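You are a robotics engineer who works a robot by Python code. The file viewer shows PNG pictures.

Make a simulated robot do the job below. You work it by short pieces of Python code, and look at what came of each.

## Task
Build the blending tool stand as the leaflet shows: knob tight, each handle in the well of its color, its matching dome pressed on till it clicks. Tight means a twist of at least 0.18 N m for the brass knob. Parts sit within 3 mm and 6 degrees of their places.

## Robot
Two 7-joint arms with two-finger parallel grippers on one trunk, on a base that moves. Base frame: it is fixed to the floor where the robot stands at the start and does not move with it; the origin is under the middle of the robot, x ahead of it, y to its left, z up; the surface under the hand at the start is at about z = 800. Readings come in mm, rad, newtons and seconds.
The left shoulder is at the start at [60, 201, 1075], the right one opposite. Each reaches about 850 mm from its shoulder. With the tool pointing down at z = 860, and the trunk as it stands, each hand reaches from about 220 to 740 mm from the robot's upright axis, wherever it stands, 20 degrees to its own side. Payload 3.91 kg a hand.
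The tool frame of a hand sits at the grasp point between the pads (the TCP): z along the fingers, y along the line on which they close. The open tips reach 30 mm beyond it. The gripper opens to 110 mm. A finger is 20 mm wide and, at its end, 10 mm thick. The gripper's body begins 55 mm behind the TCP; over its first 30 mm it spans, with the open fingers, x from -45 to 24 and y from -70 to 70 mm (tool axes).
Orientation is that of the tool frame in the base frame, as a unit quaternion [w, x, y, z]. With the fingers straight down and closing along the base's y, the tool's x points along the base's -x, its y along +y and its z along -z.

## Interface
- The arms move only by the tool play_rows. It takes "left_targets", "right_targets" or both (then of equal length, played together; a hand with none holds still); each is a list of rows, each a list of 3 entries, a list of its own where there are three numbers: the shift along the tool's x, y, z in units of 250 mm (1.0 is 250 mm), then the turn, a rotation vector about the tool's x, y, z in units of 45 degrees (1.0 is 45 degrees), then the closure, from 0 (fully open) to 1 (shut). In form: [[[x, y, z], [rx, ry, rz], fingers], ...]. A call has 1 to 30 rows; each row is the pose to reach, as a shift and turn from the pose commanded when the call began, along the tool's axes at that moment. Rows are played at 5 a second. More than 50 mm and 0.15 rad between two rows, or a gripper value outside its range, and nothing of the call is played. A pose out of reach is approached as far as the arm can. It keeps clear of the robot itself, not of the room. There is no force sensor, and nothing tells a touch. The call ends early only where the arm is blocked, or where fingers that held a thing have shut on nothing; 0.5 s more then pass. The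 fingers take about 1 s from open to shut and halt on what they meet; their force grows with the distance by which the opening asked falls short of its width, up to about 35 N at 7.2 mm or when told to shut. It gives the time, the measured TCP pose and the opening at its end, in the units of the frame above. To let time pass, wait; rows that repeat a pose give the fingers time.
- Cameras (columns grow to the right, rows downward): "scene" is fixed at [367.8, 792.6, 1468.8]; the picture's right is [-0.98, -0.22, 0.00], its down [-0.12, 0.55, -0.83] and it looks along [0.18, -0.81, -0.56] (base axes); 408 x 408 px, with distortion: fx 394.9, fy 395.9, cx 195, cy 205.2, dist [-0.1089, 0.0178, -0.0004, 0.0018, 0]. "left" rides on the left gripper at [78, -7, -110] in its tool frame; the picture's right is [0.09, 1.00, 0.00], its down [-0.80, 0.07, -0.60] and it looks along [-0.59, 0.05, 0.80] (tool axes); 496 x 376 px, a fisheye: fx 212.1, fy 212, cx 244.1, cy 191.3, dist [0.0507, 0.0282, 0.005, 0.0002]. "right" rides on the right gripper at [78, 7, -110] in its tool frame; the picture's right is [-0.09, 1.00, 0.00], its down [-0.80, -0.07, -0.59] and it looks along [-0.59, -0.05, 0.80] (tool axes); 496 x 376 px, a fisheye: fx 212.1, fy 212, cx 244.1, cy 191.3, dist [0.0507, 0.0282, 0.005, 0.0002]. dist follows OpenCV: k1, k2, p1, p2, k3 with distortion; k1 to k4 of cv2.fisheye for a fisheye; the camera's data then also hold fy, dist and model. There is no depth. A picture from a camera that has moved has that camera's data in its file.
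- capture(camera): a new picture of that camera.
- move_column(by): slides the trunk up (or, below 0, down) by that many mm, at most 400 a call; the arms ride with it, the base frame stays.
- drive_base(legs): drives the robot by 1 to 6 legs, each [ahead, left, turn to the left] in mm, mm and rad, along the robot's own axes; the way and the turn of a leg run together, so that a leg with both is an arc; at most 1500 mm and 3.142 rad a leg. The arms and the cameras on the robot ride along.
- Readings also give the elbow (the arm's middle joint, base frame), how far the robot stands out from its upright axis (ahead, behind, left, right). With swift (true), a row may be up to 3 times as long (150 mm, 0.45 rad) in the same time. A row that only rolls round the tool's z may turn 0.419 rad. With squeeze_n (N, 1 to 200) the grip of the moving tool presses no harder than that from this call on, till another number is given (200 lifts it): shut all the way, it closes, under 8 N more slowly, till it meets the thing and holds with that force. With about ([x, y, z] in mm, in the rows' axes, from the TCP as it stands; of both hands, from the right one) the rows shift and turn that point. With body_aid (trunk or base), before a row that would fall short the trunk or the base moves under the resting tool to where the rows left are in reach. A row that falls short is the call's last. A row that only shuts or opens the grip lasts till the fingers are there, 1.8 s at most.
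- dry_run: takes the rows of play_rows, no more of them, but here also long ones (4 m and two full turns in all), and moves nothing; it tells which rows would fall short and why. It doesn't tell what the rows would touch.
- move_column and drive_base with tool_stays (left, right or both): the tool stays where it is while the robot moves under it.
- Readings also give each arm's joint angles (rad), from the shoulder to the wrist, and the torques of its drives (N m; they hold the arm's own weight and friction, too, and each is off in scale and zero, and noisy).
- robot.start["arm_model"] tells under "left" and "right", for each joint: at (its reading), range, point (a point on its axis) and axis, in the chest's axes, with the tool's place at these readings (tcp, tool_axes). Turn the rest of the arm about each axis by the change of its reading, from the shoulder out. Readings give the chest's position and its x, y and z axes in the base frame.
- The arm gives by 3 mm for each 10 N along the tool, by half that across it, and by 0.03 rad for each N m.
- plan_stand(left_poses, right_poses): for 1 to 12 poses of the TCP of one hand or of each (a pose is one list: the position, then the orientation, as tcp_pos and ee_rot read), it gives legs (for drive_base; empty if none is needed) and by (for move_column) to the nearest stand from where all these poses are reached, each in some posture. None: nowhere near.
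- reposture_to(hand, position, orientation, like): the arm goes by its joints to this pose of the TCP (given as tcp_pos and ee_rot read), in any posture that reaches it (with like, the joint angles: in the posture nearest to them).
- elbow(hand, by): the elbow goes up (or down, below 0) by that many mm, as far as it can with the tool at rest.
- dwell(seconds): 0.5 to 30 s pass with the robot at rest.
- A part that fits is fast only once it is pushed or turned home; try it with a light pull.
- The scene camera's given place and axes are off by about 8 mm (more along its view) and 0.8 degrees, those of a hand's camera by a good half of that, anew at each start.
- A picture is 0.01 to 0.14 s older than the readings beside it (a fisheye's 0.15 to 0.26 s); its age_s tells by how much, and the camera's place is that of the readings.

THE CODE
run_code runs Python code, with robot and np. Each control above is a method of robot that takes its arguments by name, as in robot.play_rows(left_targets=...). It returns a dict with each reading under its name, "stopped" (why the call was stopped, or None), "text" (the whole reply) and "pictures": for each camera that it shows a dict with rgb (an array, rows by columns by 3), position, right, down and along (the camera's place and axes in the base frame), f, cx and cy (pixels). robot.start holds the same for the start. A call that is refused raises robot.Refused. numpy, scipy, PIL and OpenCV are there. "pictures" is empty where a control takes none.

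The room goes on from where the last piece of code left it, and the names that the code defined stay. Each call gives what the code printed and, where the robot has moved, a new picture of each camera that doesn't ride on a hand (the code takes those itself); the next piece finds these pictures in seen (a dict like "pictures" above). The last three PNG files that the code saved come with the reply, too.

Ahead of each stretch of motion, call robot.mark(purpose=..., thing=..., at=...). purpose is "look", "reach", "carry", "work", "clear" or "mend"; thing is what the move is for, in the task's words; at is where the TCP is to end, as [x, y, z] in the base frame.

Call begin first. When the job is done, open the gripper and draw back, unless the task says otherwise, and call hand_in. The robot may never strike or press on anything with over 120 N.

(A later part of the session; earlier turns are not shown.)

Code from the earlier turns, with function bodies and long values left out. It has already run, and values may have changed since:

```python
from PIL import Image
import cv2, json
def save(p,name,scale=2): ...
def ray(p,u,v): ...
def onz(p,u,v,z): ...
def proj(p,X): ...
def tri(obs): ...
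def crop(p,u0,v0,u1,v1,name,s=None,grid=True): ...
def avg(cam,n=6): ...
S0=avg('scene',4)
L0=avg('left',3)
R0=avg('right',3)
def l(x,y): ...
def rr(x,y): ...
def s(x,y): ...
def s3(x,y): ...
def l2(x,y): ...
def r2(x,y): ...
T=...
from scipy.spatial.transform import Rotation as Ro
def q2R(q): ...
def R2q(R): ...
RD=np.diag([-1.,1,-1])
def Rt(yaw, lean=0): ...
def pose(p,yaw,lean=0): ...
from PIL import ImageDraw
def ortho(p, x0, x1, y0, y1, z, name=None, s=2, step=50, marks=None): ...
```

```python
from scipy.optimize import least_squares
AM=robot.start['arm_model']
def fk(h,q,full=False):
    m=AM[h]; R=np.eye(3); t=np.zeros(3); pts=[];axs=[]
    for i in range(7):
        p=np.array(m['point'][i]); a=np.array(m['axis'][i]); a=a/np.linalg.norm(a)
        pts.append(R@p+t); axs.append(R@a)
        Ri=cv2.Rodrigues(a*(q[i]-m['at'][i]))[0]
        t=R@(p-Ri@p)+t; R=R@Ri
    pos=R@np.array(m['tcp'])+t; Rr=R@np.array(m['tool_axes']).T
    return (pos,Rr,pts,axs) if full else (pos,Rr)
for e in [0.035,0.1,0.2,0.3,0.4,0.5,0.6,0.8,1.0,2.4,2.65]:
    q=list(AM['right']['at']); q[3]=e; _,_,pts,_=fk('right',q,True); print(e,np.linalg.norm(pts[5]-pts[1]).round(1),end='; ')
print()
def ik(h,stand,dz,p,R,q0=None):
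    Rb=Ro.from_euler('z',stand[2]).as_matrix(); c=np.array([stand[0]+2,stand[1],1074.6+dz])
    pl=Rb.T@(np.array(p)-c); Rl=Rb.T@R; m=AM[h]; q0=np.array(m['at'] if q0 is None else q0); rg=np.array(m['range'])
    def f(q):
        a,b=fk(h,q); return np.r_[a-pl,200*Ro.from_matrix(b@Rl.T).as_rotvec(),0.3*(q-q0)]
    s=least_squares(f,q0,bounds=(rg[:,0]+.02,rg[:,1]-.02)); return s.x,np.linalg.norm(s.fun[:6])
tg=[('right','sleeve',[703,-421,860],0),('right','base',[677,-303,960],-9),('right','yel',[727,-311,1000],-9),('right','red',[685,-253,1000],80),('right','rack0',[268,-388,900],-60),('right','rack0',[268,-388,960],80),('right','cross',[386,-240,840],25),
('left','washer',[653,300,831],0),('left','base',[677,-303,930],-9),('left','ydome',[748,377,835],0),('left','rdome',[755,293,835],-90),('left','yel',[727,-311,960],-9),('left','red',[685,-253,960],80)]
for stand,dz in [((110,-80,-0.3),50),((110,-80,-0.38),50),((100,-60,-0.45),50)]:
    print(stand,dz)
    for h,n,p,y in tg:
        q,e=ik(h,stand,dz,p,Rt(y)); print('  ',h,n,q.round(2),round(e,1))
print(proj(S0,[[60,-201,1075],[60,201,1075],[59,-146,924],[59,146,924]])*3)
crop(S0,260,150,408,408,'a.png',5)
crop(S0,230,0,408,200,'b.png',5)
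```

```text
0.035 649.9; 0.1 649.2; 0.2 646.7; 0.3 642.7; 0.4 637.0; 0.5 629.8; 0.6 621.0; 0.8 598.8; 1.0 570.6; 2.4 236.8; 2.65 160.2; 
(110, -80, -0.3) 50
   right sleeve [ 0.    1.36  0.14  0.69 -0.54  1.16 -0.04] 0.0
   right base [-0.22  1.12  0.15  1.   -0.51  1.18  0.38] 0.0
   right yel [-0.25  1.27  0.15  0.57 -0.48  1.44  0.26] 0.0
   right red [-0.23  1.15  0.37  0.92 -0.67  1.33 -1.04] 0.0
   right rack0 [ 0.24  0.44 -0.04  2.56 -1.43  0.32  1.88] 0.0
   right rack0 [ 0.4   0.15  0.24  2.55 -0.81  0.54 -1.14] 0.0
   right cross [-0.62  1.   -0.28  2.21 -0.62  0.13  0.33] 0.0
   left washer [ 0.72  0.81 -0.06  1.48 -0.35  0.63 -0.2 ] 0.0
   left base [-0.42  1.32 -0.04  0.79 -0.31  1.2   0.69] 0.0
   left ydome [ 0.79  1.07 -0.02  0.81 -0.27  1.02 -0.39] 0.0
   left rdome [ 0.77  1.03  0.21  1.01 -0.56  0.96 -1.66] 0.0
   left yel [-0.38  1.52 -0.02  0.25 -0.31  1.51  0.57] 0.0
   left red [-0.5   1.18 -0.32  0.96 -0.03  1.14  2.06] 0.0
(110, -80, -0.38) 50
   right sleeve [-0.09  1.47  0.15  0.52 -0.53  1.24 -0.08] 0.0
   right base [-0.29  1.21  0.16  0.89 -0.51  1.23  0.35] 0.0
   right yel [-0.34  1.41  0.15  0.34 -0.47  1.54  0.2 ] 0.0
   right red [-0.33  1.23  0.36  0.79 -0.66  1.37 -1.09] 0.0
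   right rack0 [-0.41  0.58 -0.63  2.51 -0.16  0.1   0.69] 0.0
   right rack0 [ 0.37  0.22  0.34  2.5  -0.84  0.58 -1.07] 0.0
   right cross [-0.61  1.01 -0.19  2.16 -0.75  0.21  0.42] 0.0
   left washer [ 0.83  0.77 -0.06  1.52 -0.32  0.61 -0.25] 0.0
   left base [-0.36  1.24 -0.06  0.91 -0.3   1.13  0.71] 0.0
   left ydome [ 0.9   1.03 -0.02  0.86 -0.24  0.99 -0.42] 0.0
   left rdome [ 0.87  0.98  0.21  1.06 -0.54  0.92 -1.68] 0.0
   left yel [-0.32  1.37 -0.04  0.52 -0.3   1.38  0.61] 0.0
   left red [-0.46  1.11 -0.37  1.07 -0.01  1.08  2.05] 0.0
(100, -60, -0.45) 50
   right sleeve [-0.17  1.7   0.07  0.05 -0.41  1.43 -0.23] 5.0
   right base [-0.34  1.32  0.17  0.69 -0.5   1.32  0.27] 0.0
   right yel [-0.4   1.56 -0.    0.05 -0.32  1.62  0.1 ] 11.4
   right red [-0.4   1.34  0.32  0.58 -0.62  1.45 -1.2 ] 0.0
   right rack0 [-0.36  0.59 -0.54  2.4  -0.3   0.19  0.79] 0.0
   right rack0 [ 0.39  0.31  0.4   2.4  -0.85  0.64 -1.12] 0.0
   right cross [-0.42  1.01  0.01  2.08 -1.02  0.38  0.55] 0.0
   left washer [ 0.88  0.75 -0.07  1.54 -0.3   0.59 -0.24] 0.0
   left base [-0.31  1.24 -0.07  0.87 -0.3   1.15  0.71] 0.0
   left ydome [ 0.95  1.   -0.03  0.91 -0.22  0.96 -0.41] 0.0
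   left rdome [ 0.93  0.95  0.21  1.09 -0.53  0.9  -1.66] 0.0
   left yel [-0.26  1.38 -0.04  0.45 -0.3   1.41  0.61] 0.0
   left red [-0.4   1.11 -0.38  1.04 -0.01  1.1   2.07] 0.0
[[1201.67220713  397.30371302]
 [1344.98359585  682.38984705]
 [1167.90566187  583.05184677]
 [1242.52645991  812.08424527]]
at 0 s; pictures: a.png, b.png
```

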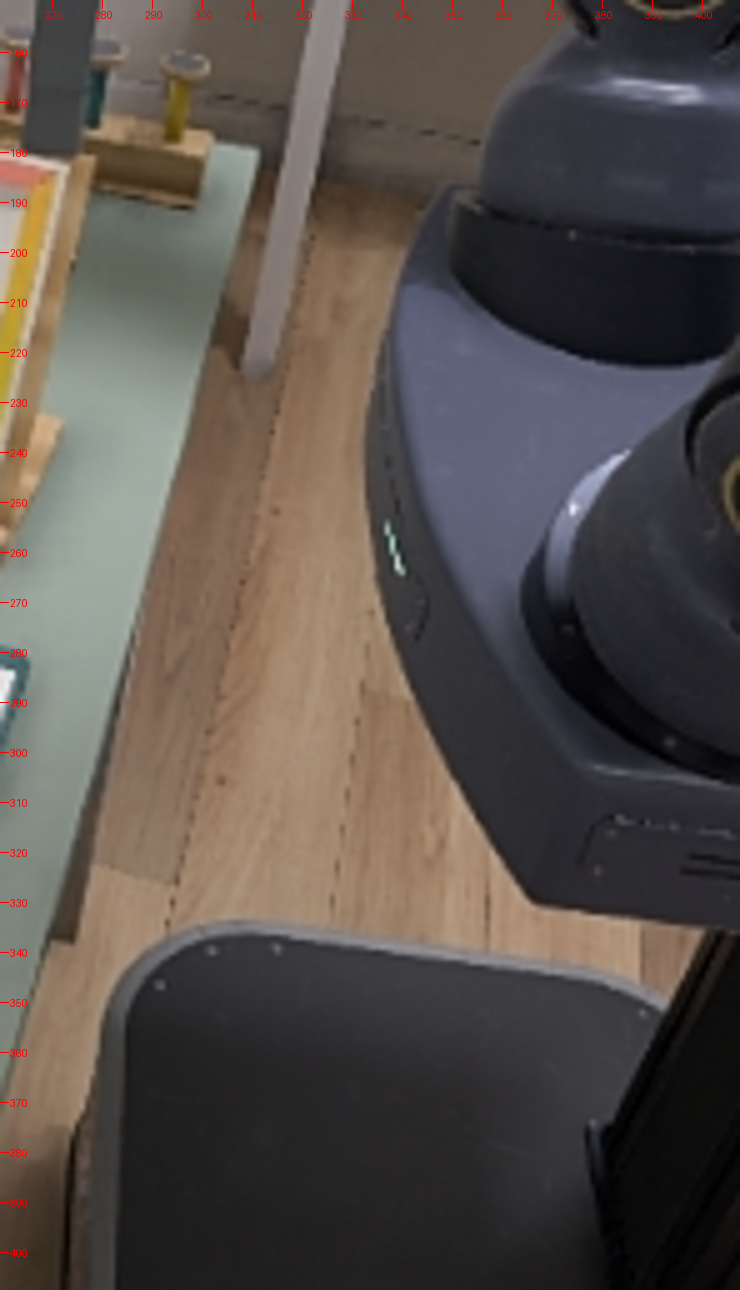

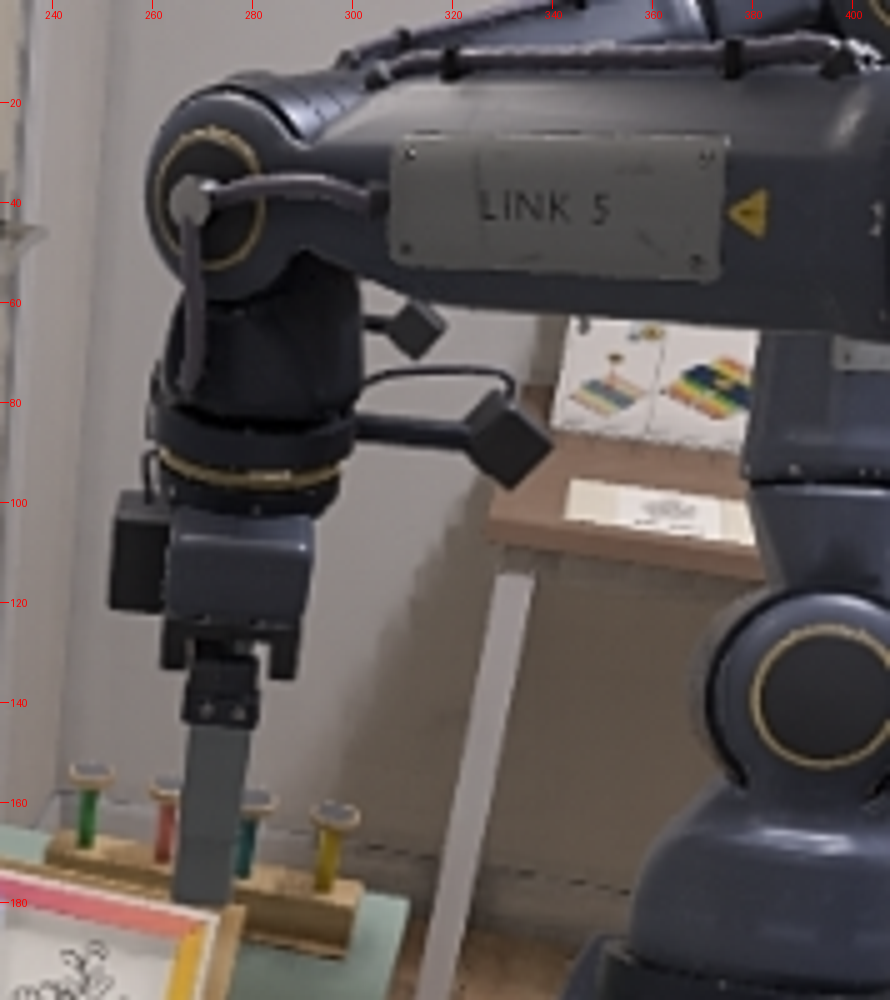

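```python
def oo(p,x,y,x1=850,s=1.1,y1=600):
    uv=proj(p,[x1-y/s,y1-x/s,800]); return (p,uv[0],uv[1])
oL=lambda x,y:oo(L0,x,y); oR=lambda x,y:oo(R0,x,y); oS=lambda x,y:oo(S0,x,y,950)
T2=dict(T)
for k in ['red','studtop']: T2.pop(k)
T2.update({'p1':[oL(424,331),oR(410,336),oS(421,439)],'p2':[oL(564,352),oR(554,359),oS(557,460)],'p3':[oL(533,553),oR(522,558),oS(532,649)],'p4':[oL(392,531),oR(379,535),oS(396,631)],
'screw':[oL(358,275),oR(352,283),oS(352,385)],'orange':[oL(274,499),oR(255,504),oS(291,606)],'redb':[oL(217,490),oR(196,494),oS(236,598)],'tab1':[oL(382,429),oS(376,533)],
'tablecorner':[s(808,225),rr(25,20)],'easelbase':[oL(766,570),oR(758,575)]})
def corr(p,d):
    q=dict(p); R=Ro.from_rotvec(d[3:]).as_matrix(); q['position']=p['position']+d[:3]
    for k in ['right','down','along']: q[k]=R@p[k]
    return q
keys=list(T2); X0=np.array([tri(T2[k])[0] for k in keys]); cams=[S0,L0,R0]
def f(x):
    cs=[corr(c,x[6*i:6*i+6]) for i,c in enumerate(cams)]; X=x[18:].reshape(-1,3); r=[]
    for j,k in enumerate(keys):
        for p,u,v in T2[k]:
            i=[id(c) for c in cams].index(id(p)); r+=list((proj(cs[i],X[j])-[u,v])/0.5)
    r+=list(x[0:3]/6)+list(x[3:6]/0.009)+list(x[6:9]/3)+list(x[9:12]/0.005)+list(x[12:15]/3)+list(x[15:18]/0.005)
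    return np.array(r)
sol=least_squares(f,np.r_[np.zeros(18),X0.ravel()],loss='soft_l1',x_scale='jac')
print(sol.x[:18].reshape(3,6).round(4),np.sqrt(np.mean(sol.fun**2)))
for k,X in zip(keys,sol.x[18:].reshape(-1,3)): print(k,X.round(1))
dS=sol.x[:6]; Sc=corr(S0,dS); Lc=corr(L0,sol.x[6:12]); Rc=corr(R0,sol.x[12:18])
print('leg',onz(Sc,274.5,337.5,0))
def ony(p,u,v,y):
    o,d=ray(p,u,v); return o+d*(y-o[1])/d[1]
for y in [170,190,210,230]: print(y,ony(Sc,378,303,y).round(),ony(Sc,349,187,-y).round(),ony(Sc,366,330,y).round())
print('LED',ony(Sc,338.5,259,0),ony(Sc,338.5,259,30),ony(Sc,332.5,240,0))
print('base',[onz(Sc,u,v,230).round() for u,v in [(278,400),(280,355),(287,340),(303,333),(380,344)]])
```

```text
[[-6.8320e-01  2.6450e-01  7.6433e+00 -8.4000e-03  2.5000e-03 -1.8900e-02]
 [-1.3281e+00 -9.5630e-01 -1.4008e+00  1.0000e-04  2.3000e-03 -1.0000e-04]
 [ 1.5602e+00  8.8090e-01  8.9400e-02 -4.0000e-04 -2.5000e-03  9.0000e-04]] 0.5151294676829384
hub [ 385.1 -238.4  818.2]
ring1 [ 340.2 -260.3  806.8]
ring2 [ 363.4 -193.9  807.6]
ring3 [ 430.2 -216.9  806.8]
ring4 [ 407.4 -283.7  806.3]
green [ 521.2 -355.   805.6]
knobtop [ 523.9 -279.5  823.4]
teal [ 533.1 -162.1  807.7]
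wellblue [ 611.3 -291.8  832.3]
wellgreen [ 652.3 -348.9  832.2]
sleevetop [ 699.6 -417.6  837.2]
hy [ 271.5 -371.2  889.9]
hb [ 324.7 -379.2  891.2]
hr [ 378.5 -388.8  890.4]
hg [ 430.2 -396.5  890.2]
washer [644.6 290.3 807.9]
yellow [738.8 364.5 811.9]
tablecorner [ 207.2 -434.1  798.9]
leafBR [ 580.8 -175.   805.9]
leafBL [673.4 230.2 810.4]
easelTL [474.9 -99.  988.7]
easelTR [332.7 -71.4 984.4]
p1 [537.2 210.5 814.9]
p2 [517.9  86.5 814.3]
p3 [343.3 113.5 814.7]
p4 [362.9 237.4 815.5]
screw [588.5 269.2 810. ]
orange [388.1 337.  822. ]
redb [396.1 386.4 822.3]
tab1 [453.5 248.4 808.6]
easelbase [328.5 -92.2 810.3]
leg [ 236.03574524 -385.41183098    0.        ]
170 [ 99. 170. 857.] [ 139. -170.  934.] [102. 170. 768.]
190 [108. 190. 877.] [ 135. -190.  923.] [110. 190. 791.]
210 [117. 210. 897.] [ 130. -210.  912.] [119. 210. 814.]
230 [125. 230. 916.] [ 125. -230.  901.] [127. 230. 836.]
LED [160.14791403   0.         822.00501554] [167.97909666  30.         846.76731561] [186.40235785   0.         878.82809526]
base [array([232.,  54., 230.]), array([ 233., -126.,  230.]), array([ 209., -199.,  230.]), array([ 148., -244.,  230.]), array([-145., -243.,  230.])]
at 0 s; pictures: none, as the robot has not moved
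```

```python
stand=(45,-75,-0.9)
for n,p,y in [('sleeve',[700,-418,855],-30),('base',[660,-300,960],-9),('knob0',[660,-300,925],120),('knob1',[660,-300,925],-60),('yel',[710,-308,1000],-9),('red',[668,-250,1000],80),('rack0',[271,-371,915],-9),('cross',[386,-240,840],-65),('washer',[645,290,833],0),('ydome',[739,365,835],30),('rdome',[746,283,835],-60)]:
    q,e=ik('left',stand,50,p,Rt(y)); print('  ',n,q.round(2),round(e,1))
def show(r):
    print('t',r['time'],'stop',r['stopped'],'pos',r['left_tcp_pos'],'w',r['left_gripper_width'],'q',r['left_joint angles'],'tq',r['left_joint torques'],'chest',r['chest position'])
    R=q2R(r['left_ee_rot'])@RD.T; print('   euler zyx',Ro.from_matrix(R).as_euler('ZYX',degrees=True).round(2))
robot.mark(purpose='reach',thing='wooden sleeve of the blending tool stand',at=[354,-289,1201])
r=robot.move_column(by=50); show(r)
r=robot.drive_base(legs=[[76,-50,-0.9]]); show(r); print(r['text'])
VIEWS=[]
def snap(tag,n=2,cam='left'):
    rs=[robot.capture(camera=cam) for i in range(n)]
    p=dict(rs[-1]['pictures'][cam]); p['rgb']=np.mean([q['pictures'][cam]['rgb'].astype(float) for q in rs],0).round().astype(np.uint8)
    p['tag']=tag; p['read']={k:v for k,v in LAST.items() if k!='pictures'}; p['keys']=list(rs[-1].keys())
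    VIEWS.append(p); return p
LAST=r
V1=snap('afterdrive'); print(V1['keys'],V1['position']); save(V1,'a.png',2)
```

```text
sleeve [ 0.17  1.36 -0.06  0.54 -0.31  1.2   0.3 ] 0.0
   base [ 0.11  0.8  -0.21  1.29 -0.23  0.99  0.61] 0.0
   knob0 [-0.13  0.96 -0.69  1.3   0.27  0.92  2.55] 0.0
   knob1 [ 0.24  0.85 -0.02  1.3  -0.4   0.94 -0.17] 0.0
   yel [ 0.16  0.85 -0.17  1.01 -0.22  1.2   0.54] 0.0
   red [-0.06  0.71 -0.58  1.37  0.05  1.01  1.9 ] 0.0
   rack0 [-0.81  0.91 -0.31  1.91 -0.08  0.55  1.41] 0.0
   cross [-0.34  0.89 -0.34  2.2  -0.61  0.14  0.49] 0.0
   washer [ 1.5   0.74 -0.03  1.38  0.    0.67 -0.62] 0.0
   ydome [ 1.51  1.07 -0.05  0.61  0.03  1.12 -0.11] 0.0
   rdome [ 1.47  0.93  0.15  0.92 -0.22  0.95 -1.45] 0.0
t 1.2 stop None pos [361.8, 108.6, 1200.1] w 110.1 q [-0.55, 0.169, -0.003, 1.731, -0.298, 1.435, 0.618] tq [-3.36, -7.07, 2.25, -7.17, -0.01, 0.03, -0.03] chest [1.9, -0.8, 1124.4]
   euler zyx [-0.11  0.11 -0.  ]
t 9.9 stop stopped in leg 1: the robot was blocked; the commanded pose is now the measured one pos [367.1, -270.1, 1199.2] w 110.1 q [-0.552, 0.168, -0.002, 1.733, -0.298, 1.436, 0.62] tq [-3.47, -7.43, 2.31, -6.82, -0.11, 0.05, 0.0] chest [46.0, -72.5, 1124.2]
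   euler zyx [-48.52   0.15   0.06]
time: 9.9
left_tcp_pos: [367.1, -270.1, 1199.2]
left_ee_rot: [-0.001, 0.411, 0.912, 0.001]
left_gripper_width: 110.1
left_joint angles: [-0.552, 0.168, -0.002, 1.733, -0.298, 1.436, 0.62]
left_joint torques: [-3.47, -7.43, 2.31, -6.82, -0.11, 0.05, 0.0]
left_elbow: [333.7, 40.6, 1448.8]
right_tcp_pos: [98.6, -512.9, 1155.7]
right_ee_rot: [0.0, 0.411, 0.912, 0.001]
right_gripper_width: 109.8
right_joint angles: [0.075, 0.035, 0.188, 1.859, -0.368, 1.307, 0.222]
right_joint torques: [-2.91, -6.14, 1.93, -6.39, 0.06, -0.03, -0.05]
right_elbow: [-144.7, -334.2, 1442.2]
trunk travel left (down, up): [-569.0, 21.0]
robot x, y, heading: [43.0, -69.0, -0.845]
stands out: [414.0, 287.0, 359.0, 386.0]
chest position: [46.0, -72.5, 1124.2]
chest axes: [[0.663, -0.7487, -0.0014], [0.7487, 0.663, 0.0006], [0.0005, -0.0015, 1.0]]
stopped in leg 1: the robot was blocked; the commanded pose is now the measured one
['stopped', 'text', 'taken', 'pictures'] [ 310.  -216.4 1310. ]
at 10 s; pictures: scene, a.png
```

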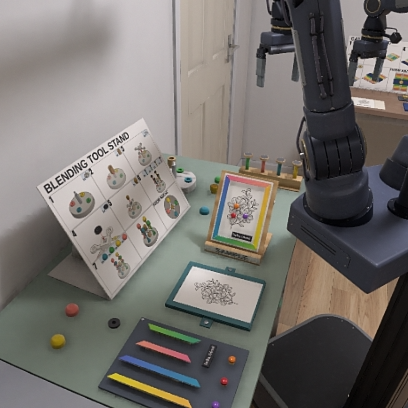

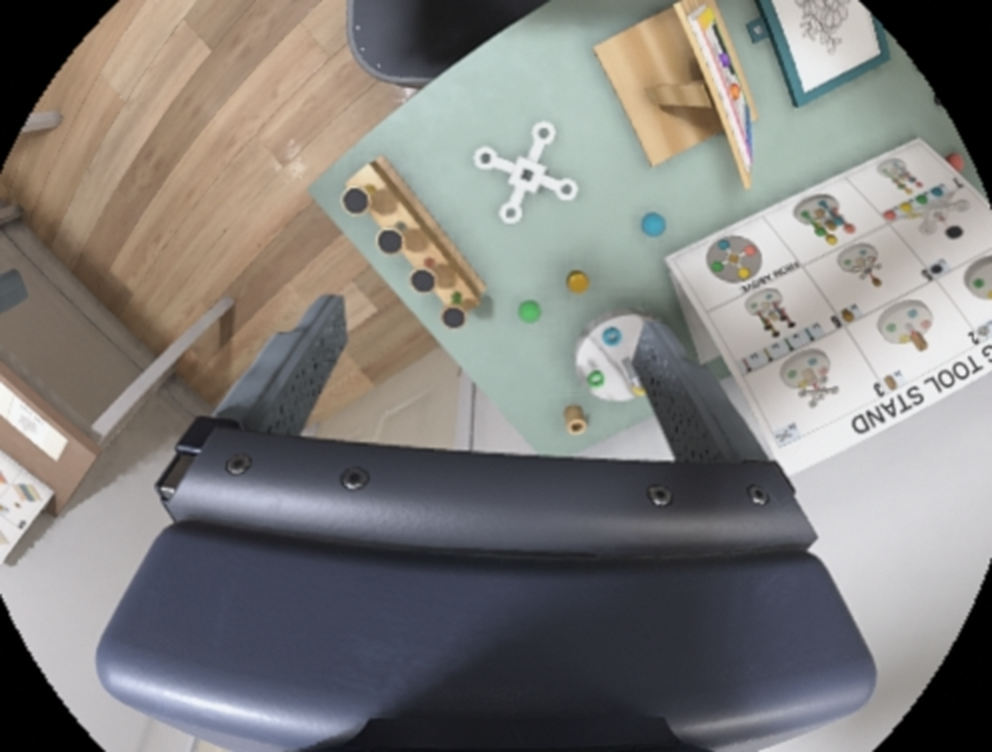

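```python
S1=avg('scene',3); save(S1,'a.png',3)
d=np.abs(S1['rgb'].astype(int)-S0['rgb']).max(2); Image.fromarray(np.clip(d*4,0,255).astype(np.uint8)).resize((816,816)).save('b.png')
R1=avg('right',1); save(R1,'c.png',2)
```

```text
at 10 s; pictures: a.png, b.png, c.png
```

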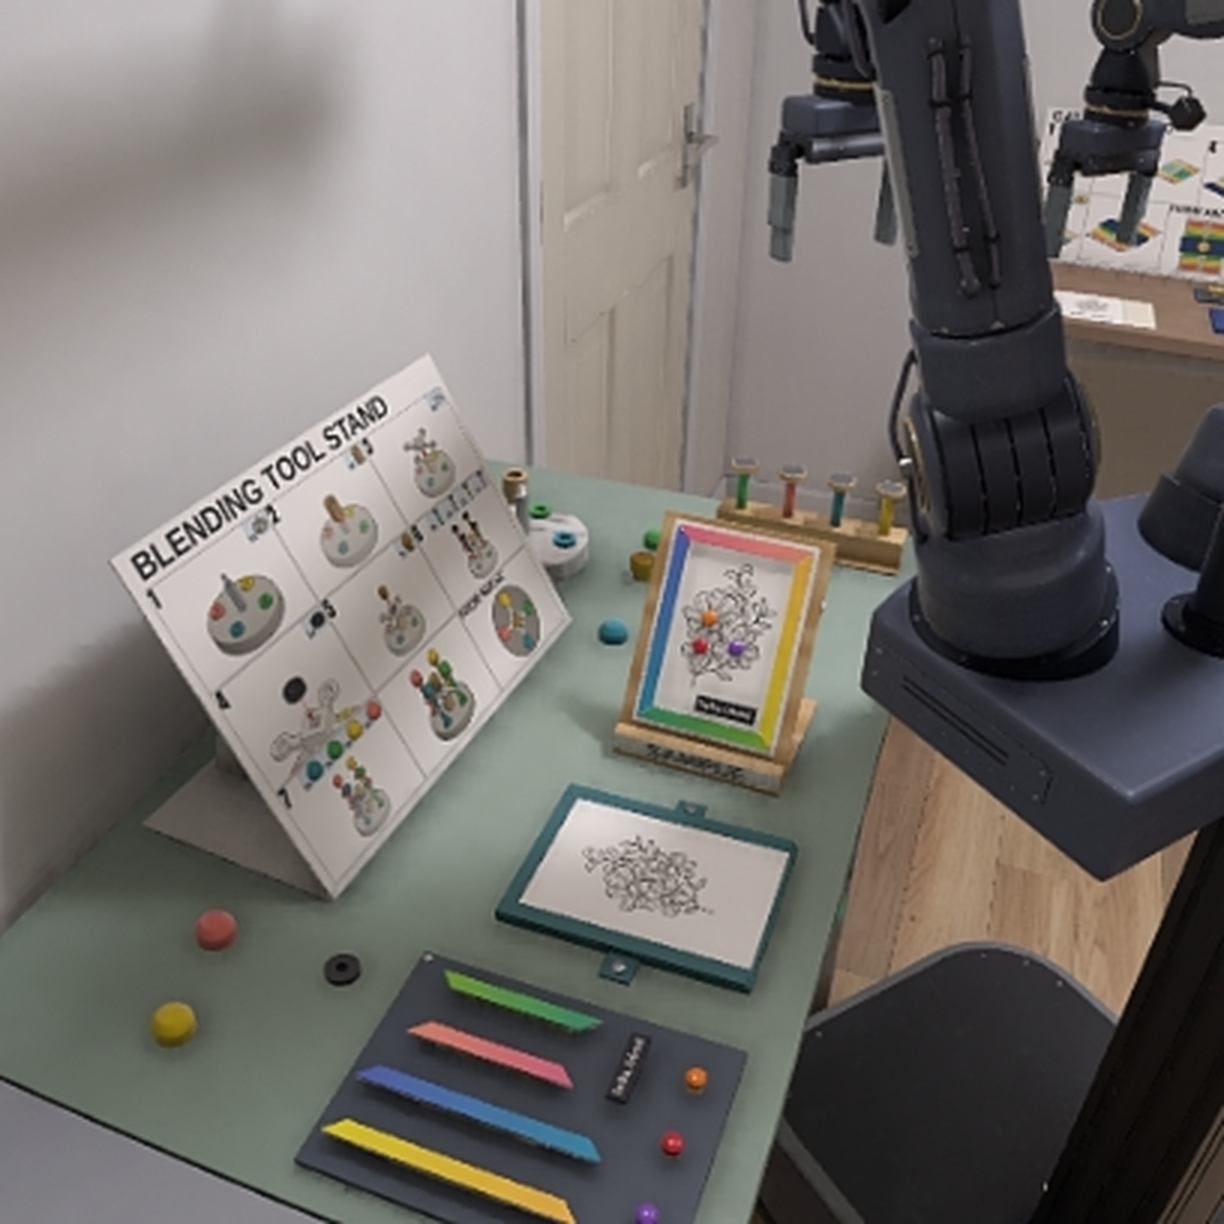

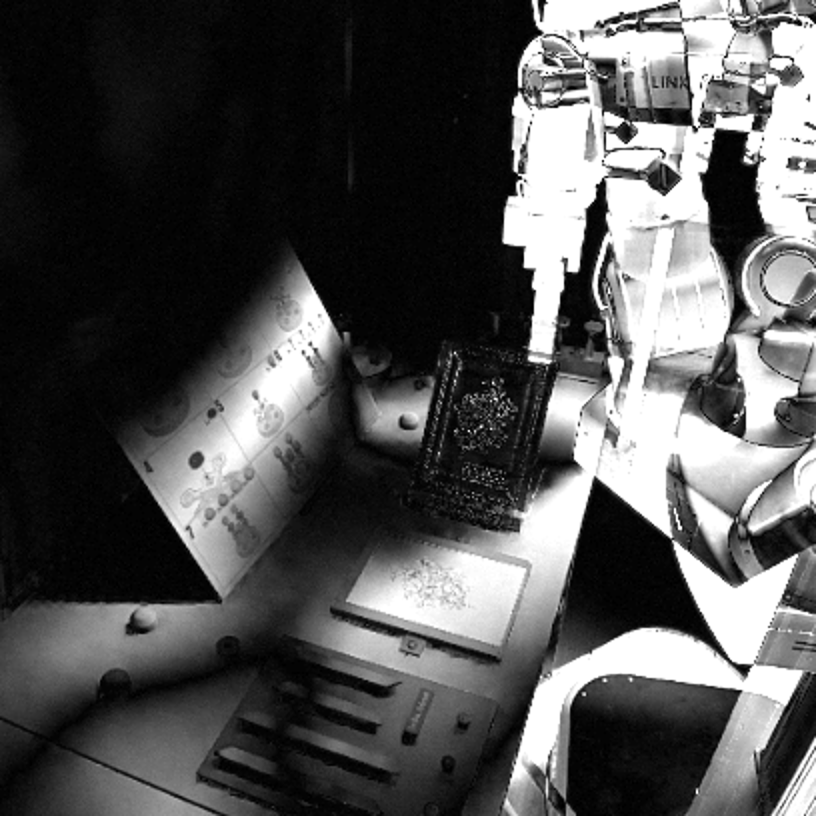

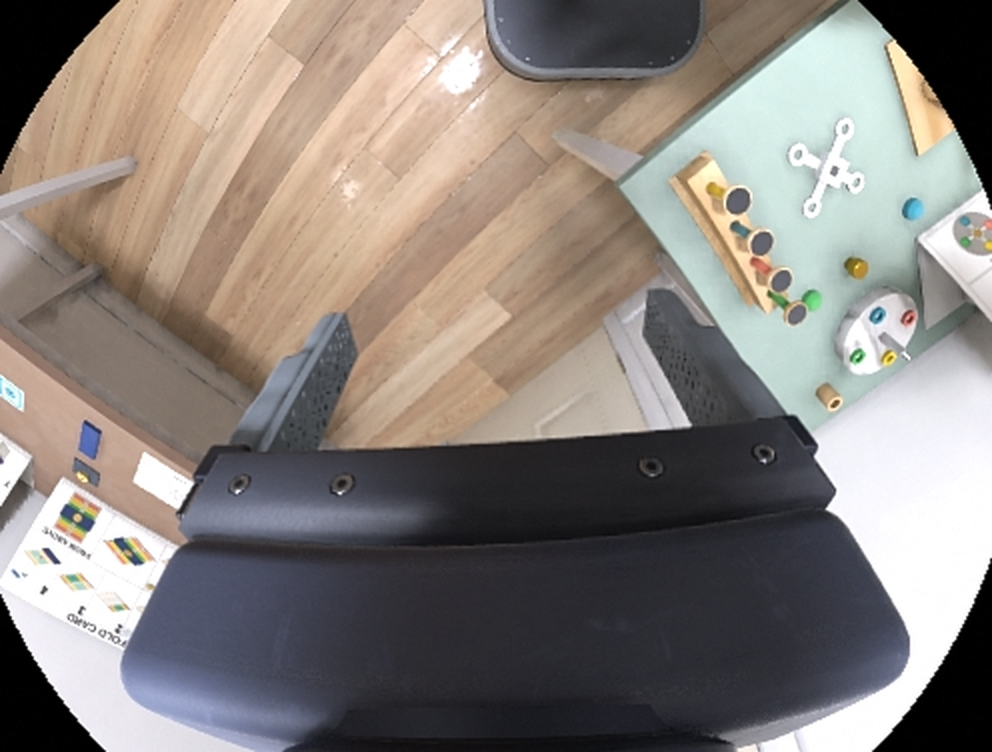

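```python
def shift(a,b,u0,v0,u1,v1):
    A=cv2.cvtColor(a['rgb'],cv2.COLOR_RGB2GRAY).astype(np.float32)[v0:v1,u0:u1]; B=cv2.cvtColor(b['rgb'],cv2.COLOR_RGB2GRAY).astype(np.float32)[v0:v1,u0:u1]
    W=np.eye(2,3,dtype=np.float32); c,W=cv2.findTransformECC(A,B,W,cv2.MOTION_TRANSLATION,(3,100,1e-6),None,1); return W[:,2].round(2),round(c,3)
for n,b in dict(easeltop=(218,168,282,200),easelmid=(225,190,262,230),easelfoot=(203,238,265,266),leaf=(60,140,130,200),washer=(104,314,124,332),rack=(240,150,300,170),base=(165,153,198,195)).items(): print(n,shift(S0,S1,*b))
for z in [860,878,900,958]: print(z,onz(Sc,862/3,690/3,z).round(),onz(Sc,875/3,615/3,z).round(),onz(Sc,1135/3,805/3,z).round(),onz(Sc,1103/3,880/3,z).round())
print(onz(R1,555/2,133/2,0))
CMD={'p':np.array(LAST['left_tcp_pos'],float),'R':q2R(LAST['left_ee_rot']),'g':0.0}
def rows_of(poses):
    out=[]
    for p,R,g in poses:
        out.append([list(map(float,CMD['R'].T@(np.array(p)-CMD['p'])/250)),list(map(float,Ro.from_matrix(CMD['R'].T@R).as_rotvec()/(np.pi/4))),float(g)])
    return out
for ps in [[([620,-370,1000],Rt(-30),0),([700,-418,930],Rt(-30),0),([700,-418,850],Rt(-30),0)],[([500,100,1150],Rt(0),0),([739,365,930],Rt(30),0),([739,365,835],Rt(30),0)]]:
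    print(robot.dry_run(left_targets=rows_of(ps))['text'])
crop(R1,380,110,480,215,'a.png'); crop(V1,250,90,496,240,'b.png',5)
```

```text
easeltop (array([-0.19, -0.17], dtype=float32), 0.887)
easelmid (array([-0.18, -0.12], dtype=float32), 0.924)
easelfoot (array([-0.09, -0.2 ], dtype=float32), 0.924)
leaf (array([-0.02, -0.02], dtype=float32), 0.951)
washer (array([-0.08, -0.12], dtype=float32), 0.976)
rack (array([-0.03,  0.19], dtype=float32), 0.387)
base (array([-0.  ,  0.02], dtype=float32), 0.966)
860 [294. -44. 860.] [ 283. -164.  860.] [ 82.  62. 860.] [119. 148. 860.]
878 [296. -19. 878.] [ 285. -136.  878.] [ 90.  83. 878.] [126. 167. 878.]
900 [299.  10. 900.] [ 288. -102.  900.] [101. 109. 900.] [135. 190. 900.]
958 [305.  89. 958.] [296. -12. 958.] [127. 178. 958.] [158. 251. 958.]
[ 242.9766225  -396.96123378    0.        ]
every row is in reach
every row is in reach
at 10 s; pictures: scene, a.png, b.png
```

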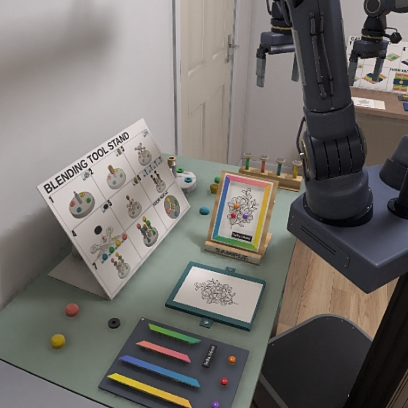

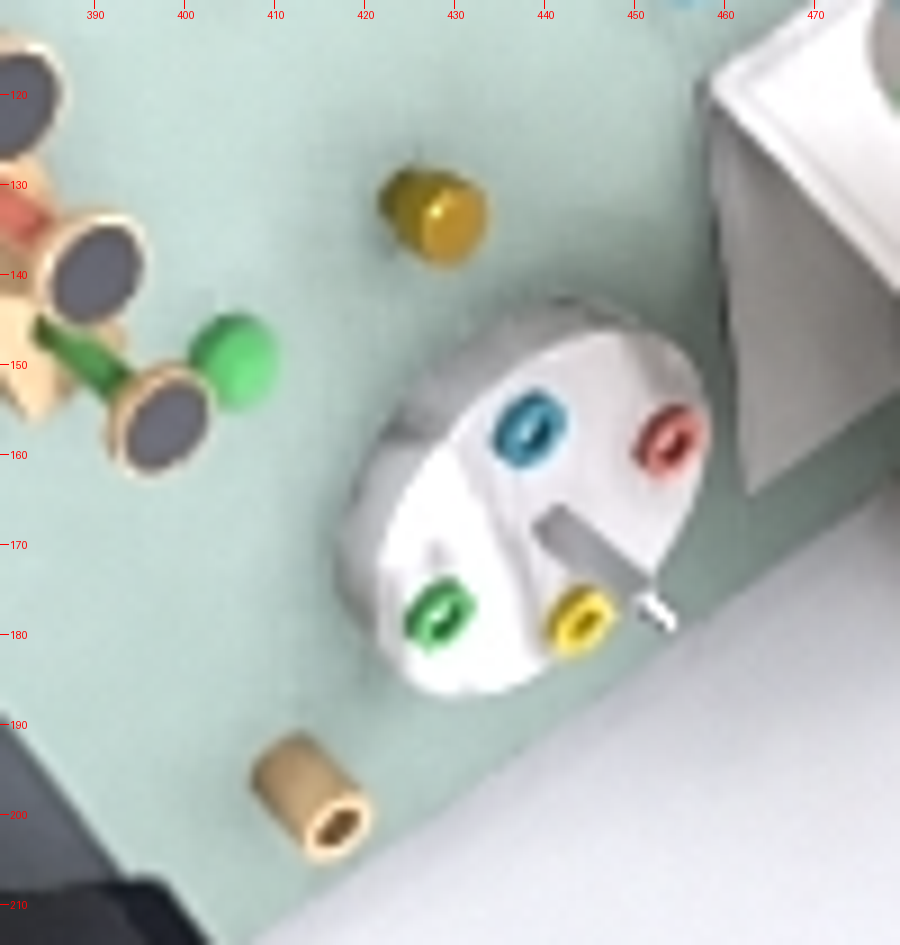

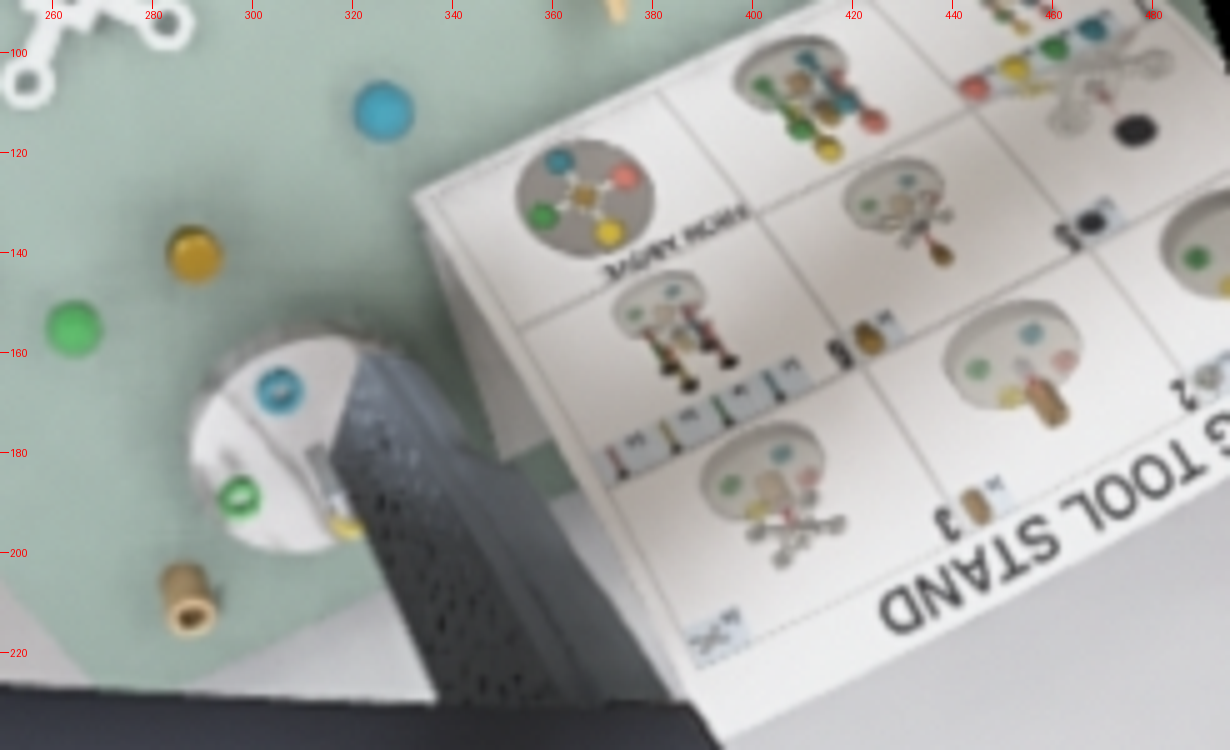

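```python
from scipy.spatial.transform import Slerp
print('back edge',onz(V1,285,226,802).round(),onz(V1,322,210,802).round(),'wall/floor',onz(R1,603/2,316/2,0).round(),onz(R1,660/2,278/2,0).round(), onz(Sc,5,310,802).round(),onz(Sc,45,276,802).round())
print('leaf TR',tri([(Sc,428/3-.5,353/3-.5),(V1,393.5,238)]))
def G(w): return float(np.clip(1-w/110,0,1))
LOG=[]
def plan(wps,v=42,w=0.125,blend=25,acc=16,nmin=2):
    # wps: list of (p,R,g); corners are rounded, speed ramps up and down
    pts=[(CMD['p'],CMD['R'],CMD['g'])]
    for p,R,g in wps: pts.append((np.array(p,float),pts[-1][1] if R is None else R,pts[-1][2] if g is None else g))
    P=np.array([a[0] for a in pts]); Rs=Ro.from_matrix([a[1] for a in pts]); gs=np.array([a[2] for a in pts])
    L=np.array([max(np.linalg.norm(P[i+1]-P[i]),(Rs[i+1]*Rs[i].inv()).magnitude()*v/w,1e-3) for i in range(len(P)-1)])
    S=np.r_[0,np.cumsum(L)]; tot=S[-1]; sl=Slerp(S,Rs)
    n=nmin
    while True:
        k=np.arange(n)+.5; sp=np.minimum(v,np.minimum(k+.25,n-k)*acc)
        if sp.sum()>=tot: break
        n+=1
    ss=np.cumsum(sp)/sp.sum()*tot; out=[]
    for s_ in ss:
        b=min(blend,s_,max(tot-s_,0)); t=np.clip(np.linspace(s_-b,s_+b,9),0,tot)
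        p=np.array([np.interp(t,S,P[:,i]).mean() for i in range(3)])
        out.append((p,sl(t).mean().as_matrix(),float(np.interp(s_,S,gs))))
    return out
def play(poses,**kw):
    global LAST
    for i in range(0,len(poses),30):
        ch=poses[i:i+30]
        r=robot.play_rows(left_targets=rows_of(ch),**kw); LAST=r
        if r['stopped']:
            print('STOPPED',r['text']); CMD.update(p=np.array(r['left_tcp_pos'],float),R=q2R(r['left_ee_rot']),g=ch[-1][2]); show(r); raise RuntimeError('stopped')
        CMD.update(p=np.array(ch[-1][0],float),R=ch[-1][1],g=ch[-1][2])
    LOG.append((dict(CMD),{k:v for k,v in r.items() if k!='pictures'}))
    show(r); print('   err',(np.array(r['left_tcp_pos'])-CMD['p']).round(1))
    return r
def go(*wps,squeeze=None,**kw):
    return play(plan(list(wps),**kw),**({} if squeeze is None else dict(squeeze_n=squeeze)))
CAMR=np.array([[0.09,1,0],[-0.80,0.07,-0.60],[-0.59,0.05,0.80]]).T
_z=np.array([-0.5925,0.0532,0.8038]);_z/=np.linalg.norm(_z);_x=np.array([0.0894,0.996,0]);_x-=_z*(_x@_z);_x/=np.linalg.norm(_x)
CAMR=np.stack([_x,np.cross(_z,_x),_z],1); CAMP=np.array([78,-7,-110.])
def camR(p):
    M=np.stack([p['right'],p['down'],p['along']],1); U,_,Vt=np.linalg.svd(M); return U@Vt
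def tcp_of(p):
    R=camR(p)@CAMR.T; return p['position']-R@CAMP,R
def snap(tag,n=2,cam='left'):
    rs=[robot.capture(camera=cam) for i in range(n)]
    p=dict(rs[-1]['pictures'][cam]); p['rgb']=np.mean([q['pictures'][cam]['rgb'].astype(float) for q in rs],0).round().astype(np.uint8)
    p['tag']=tag; p['read']={k:v for k,v in LAST.items() if k!='pictures'}; p['cmd']=dict(CMD)
    t,R=tcp_of(p); print('  snap',tag,len(VIEWS),'camtcp-cmd',(t-CMD['p']).round(1),np.degrees(Ro.from_matrix(R@CMD['R'].T).as_rotvec()).round(2))
    VIEWS.append(p); return p
t,R=tcp_of(V1); print(t,CMD['p']); CMD['p']=(t+CMD['p'])/2; CMD['R']=Ro.from_matrix([R,CMD['R']]).mean().as_matrix(); V1['cmd']=dict(CMD)
robot.mark(purpose='reach',thing='wooden sleeve of the blending tool stand',at=[700,-418,855])
r=go(([580,-365,1030],Rt(-22),G(75)))
print(r['pictures'].keys())
V2=snap('way1'); save(V2,'a.png',2)
```

```text
back edge [ 789. -474.  802.] [ 818. -339.  802.] wall/floor [ 753. -744.    0.] [ 808. -519.    0.] [900. 311. 802.] [864. 190. 802.]
leaf TR (array([ 721.16170692, -198.02075203, 1074.02938429]), [3.8, 3.8])
[ 366.92111748 -270.02903911 1199.92315162] [ 367.1 -270.1 1199.2]
t 12.9 stop None pos [578.3, -362.5, 1029.3] w 75.2 q [-0.178, 0.766, -0.194, 1.276, -0.241, 1.133, 0.606] tq [-7.68, -16.53, 1.63, -6.31, -0.13, -0.07, 0.01] chest [46.4, -72.9, 1124.9]
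   euler zyx [-2.201e+01  2.000e-02  1.100e-01]
   err [-1.7  2.5 -0.7]
dict_keys([])
  snap way1 1 camtcp-cmd [ 1.2  2.5 -0.1] [ 0.13 -0.17 -0.09]
at 13 s; pictures: scene, a.png
```

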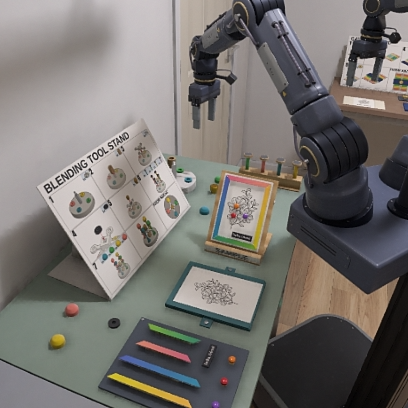

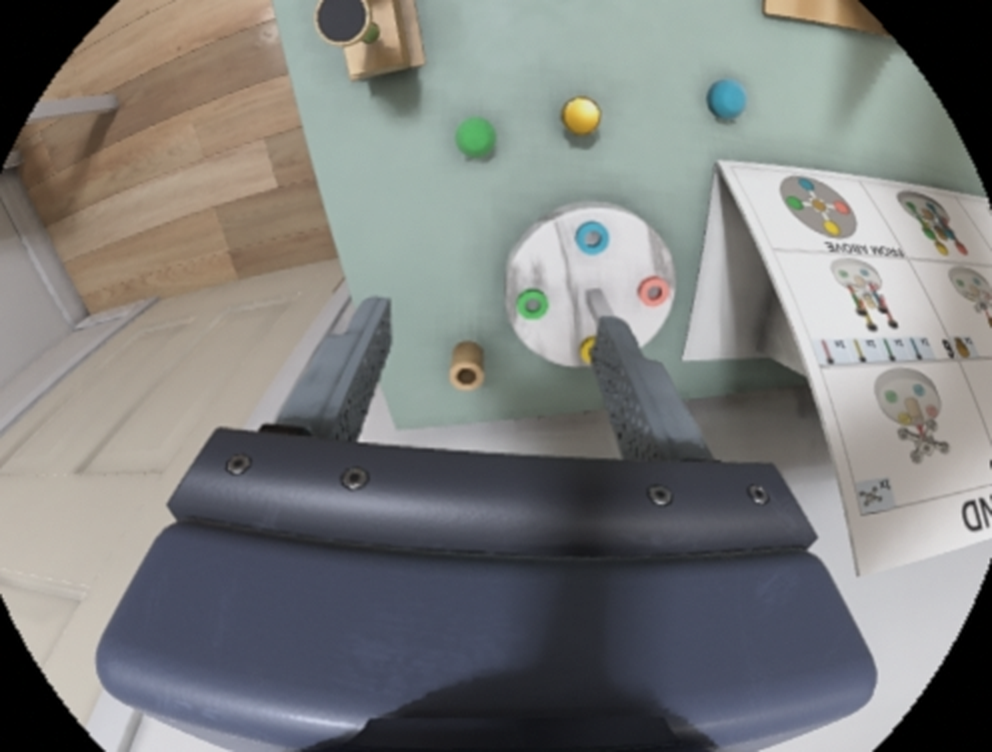

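```python
print(tri([(V2,466/2-.5,375/2-.5),(V1,250+190/5-.5,90+616/5-.5),(R1,380+339/9-.5,110+828/9-.5),(Lc,432/6-.5,30+1061/6-.5)]))
print('leaf TR',tri([(Sc,428/3-.5,353/3-.5),(V1,393.5,238),(V2,429,287)]))
r=go(([694,-419,925],Rt(-12),G(60)))
V3=snap('hover sleeve'); save(V3,'a.png',2); crop(V3,200,70,420,230,'b.png',5); crop(V2,210,30,390,210,'c.png',6)
```

```text
(array([ 700.73660727, -413.82384015,  844.05628791]), [5.4, 6.1, 3.9, 5.0])
leaf TR (array([ 726.6327813 , -204.3800222 , 1070.12315471]), [5.3, 7.4, 6.1])
t 14.9 stop None pos [694.5, -415.6, 927.3] w 59.3 q [0.028, 1.281, -0.199, 0.529, -0.166, 1.307, 0.597] tq [-9.68, -21.99, 0.92, -6.56, -0.13, -0.1, -0.03] chest [46.7, -73.2, 1124.9]
   euler zyx [-1.182e+01 -1.100e-01  1.000e-02]
   err [0.5 3.4 2.3]
  snap hover sleeve 2 camtcp-cmd [-0.8  2.4  0.5] [-0.05 -0.08  0.06]
at 15 s; pictures: scene, a.png, b.png, c.png
```

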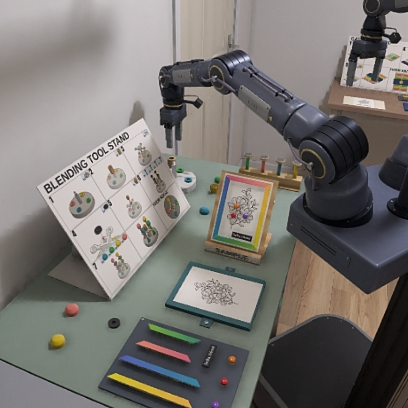

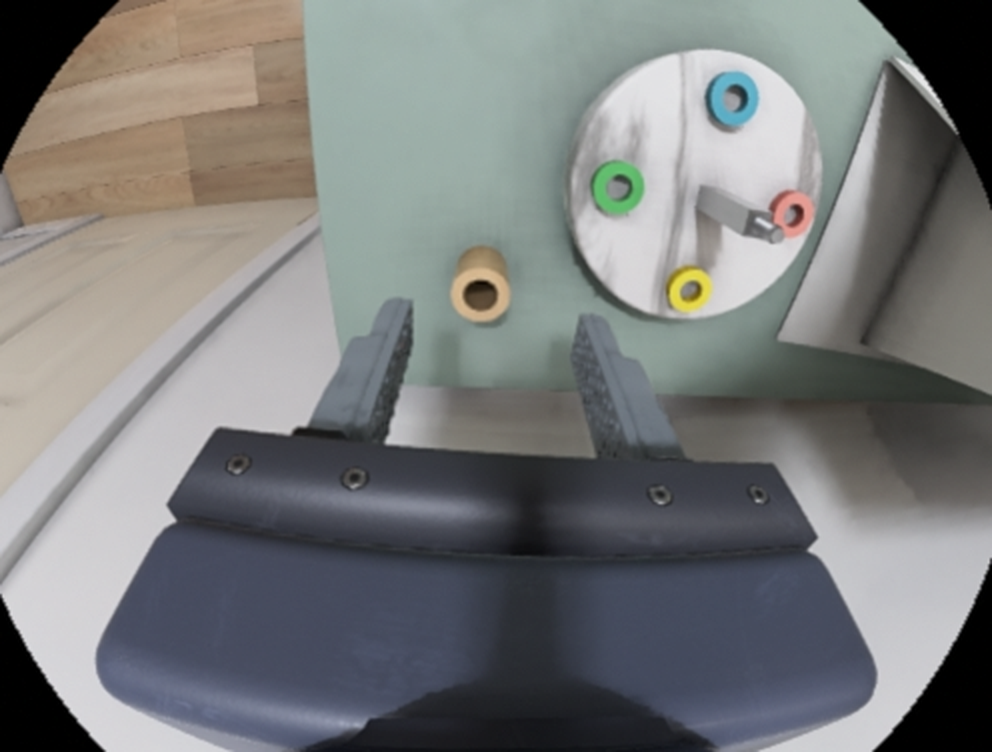

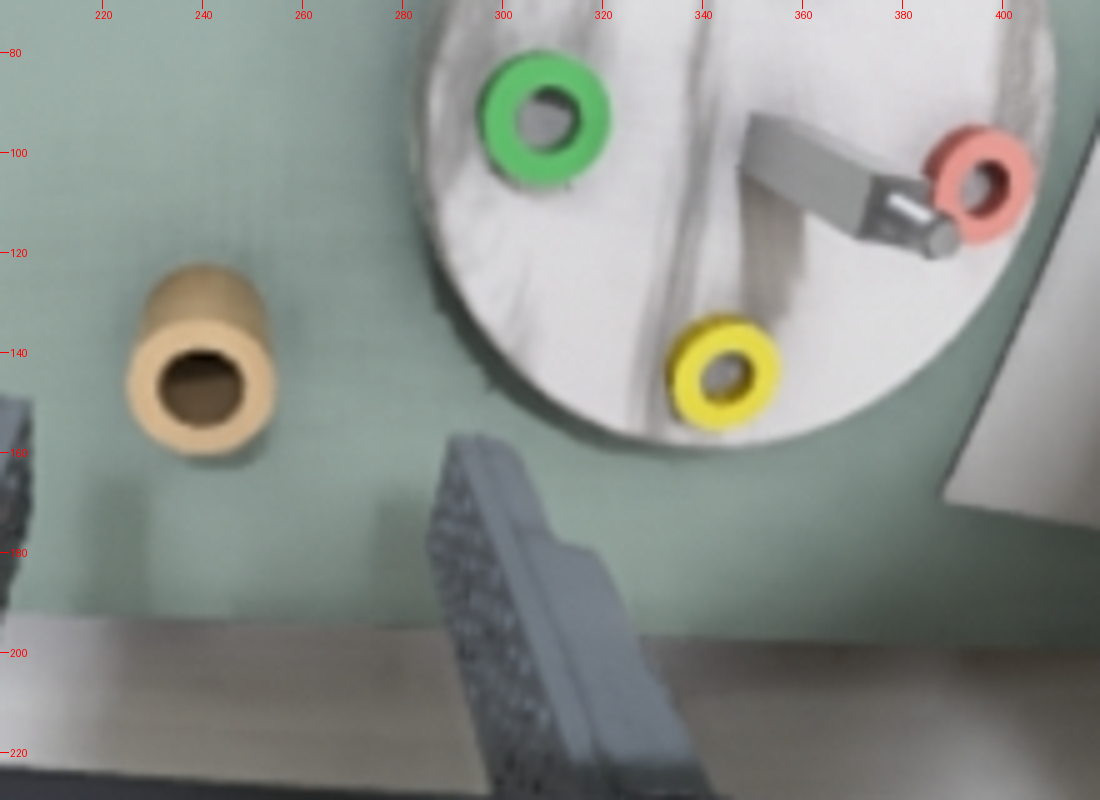

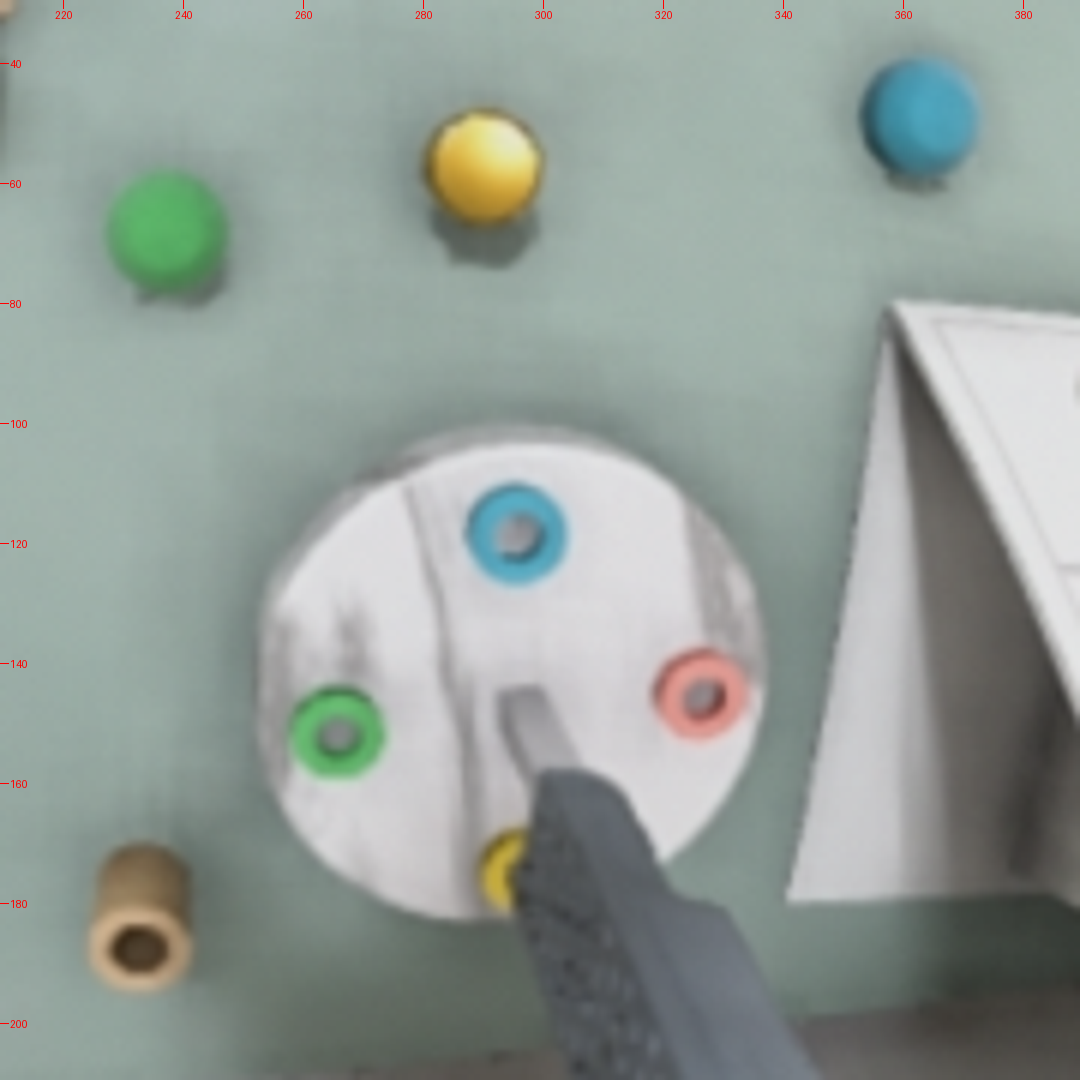

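```python
def multi(items,name,s=8):
    ims=[]
    for p,u0,v0,u1,v1 in items:
        crop(p,u0,v0,u1,v1,'tmp.jpg',s); ims.append(Image.open('tmp.jpg').copy())
    W=sum(i.width for i in ims[:3]); rows=(len(ims)+2)//3; H=max(i.height for i in ims)
    out=Image.new('RGB',(W,H*rows)); 
    for k,i in enumerate(ims): out.paste(i,(sum(j.width for j in ims[k//3*3:k]),k//3*H))
    out.save(name)
multi([(V1,140,135,190,190),(V2,165,135,215,190),(V3,175,135,225,190),(L0,305,145,355,200),(V2,285,145,335,200),(V3,275,145,325,200)],'a.png')
crop(V1,150,50,345,225,'b.png',6)
crop(V3,280,15,460,180,'c.png',6)
```

```text
at 15 s; pictures: a.png, b.png, c.png
```

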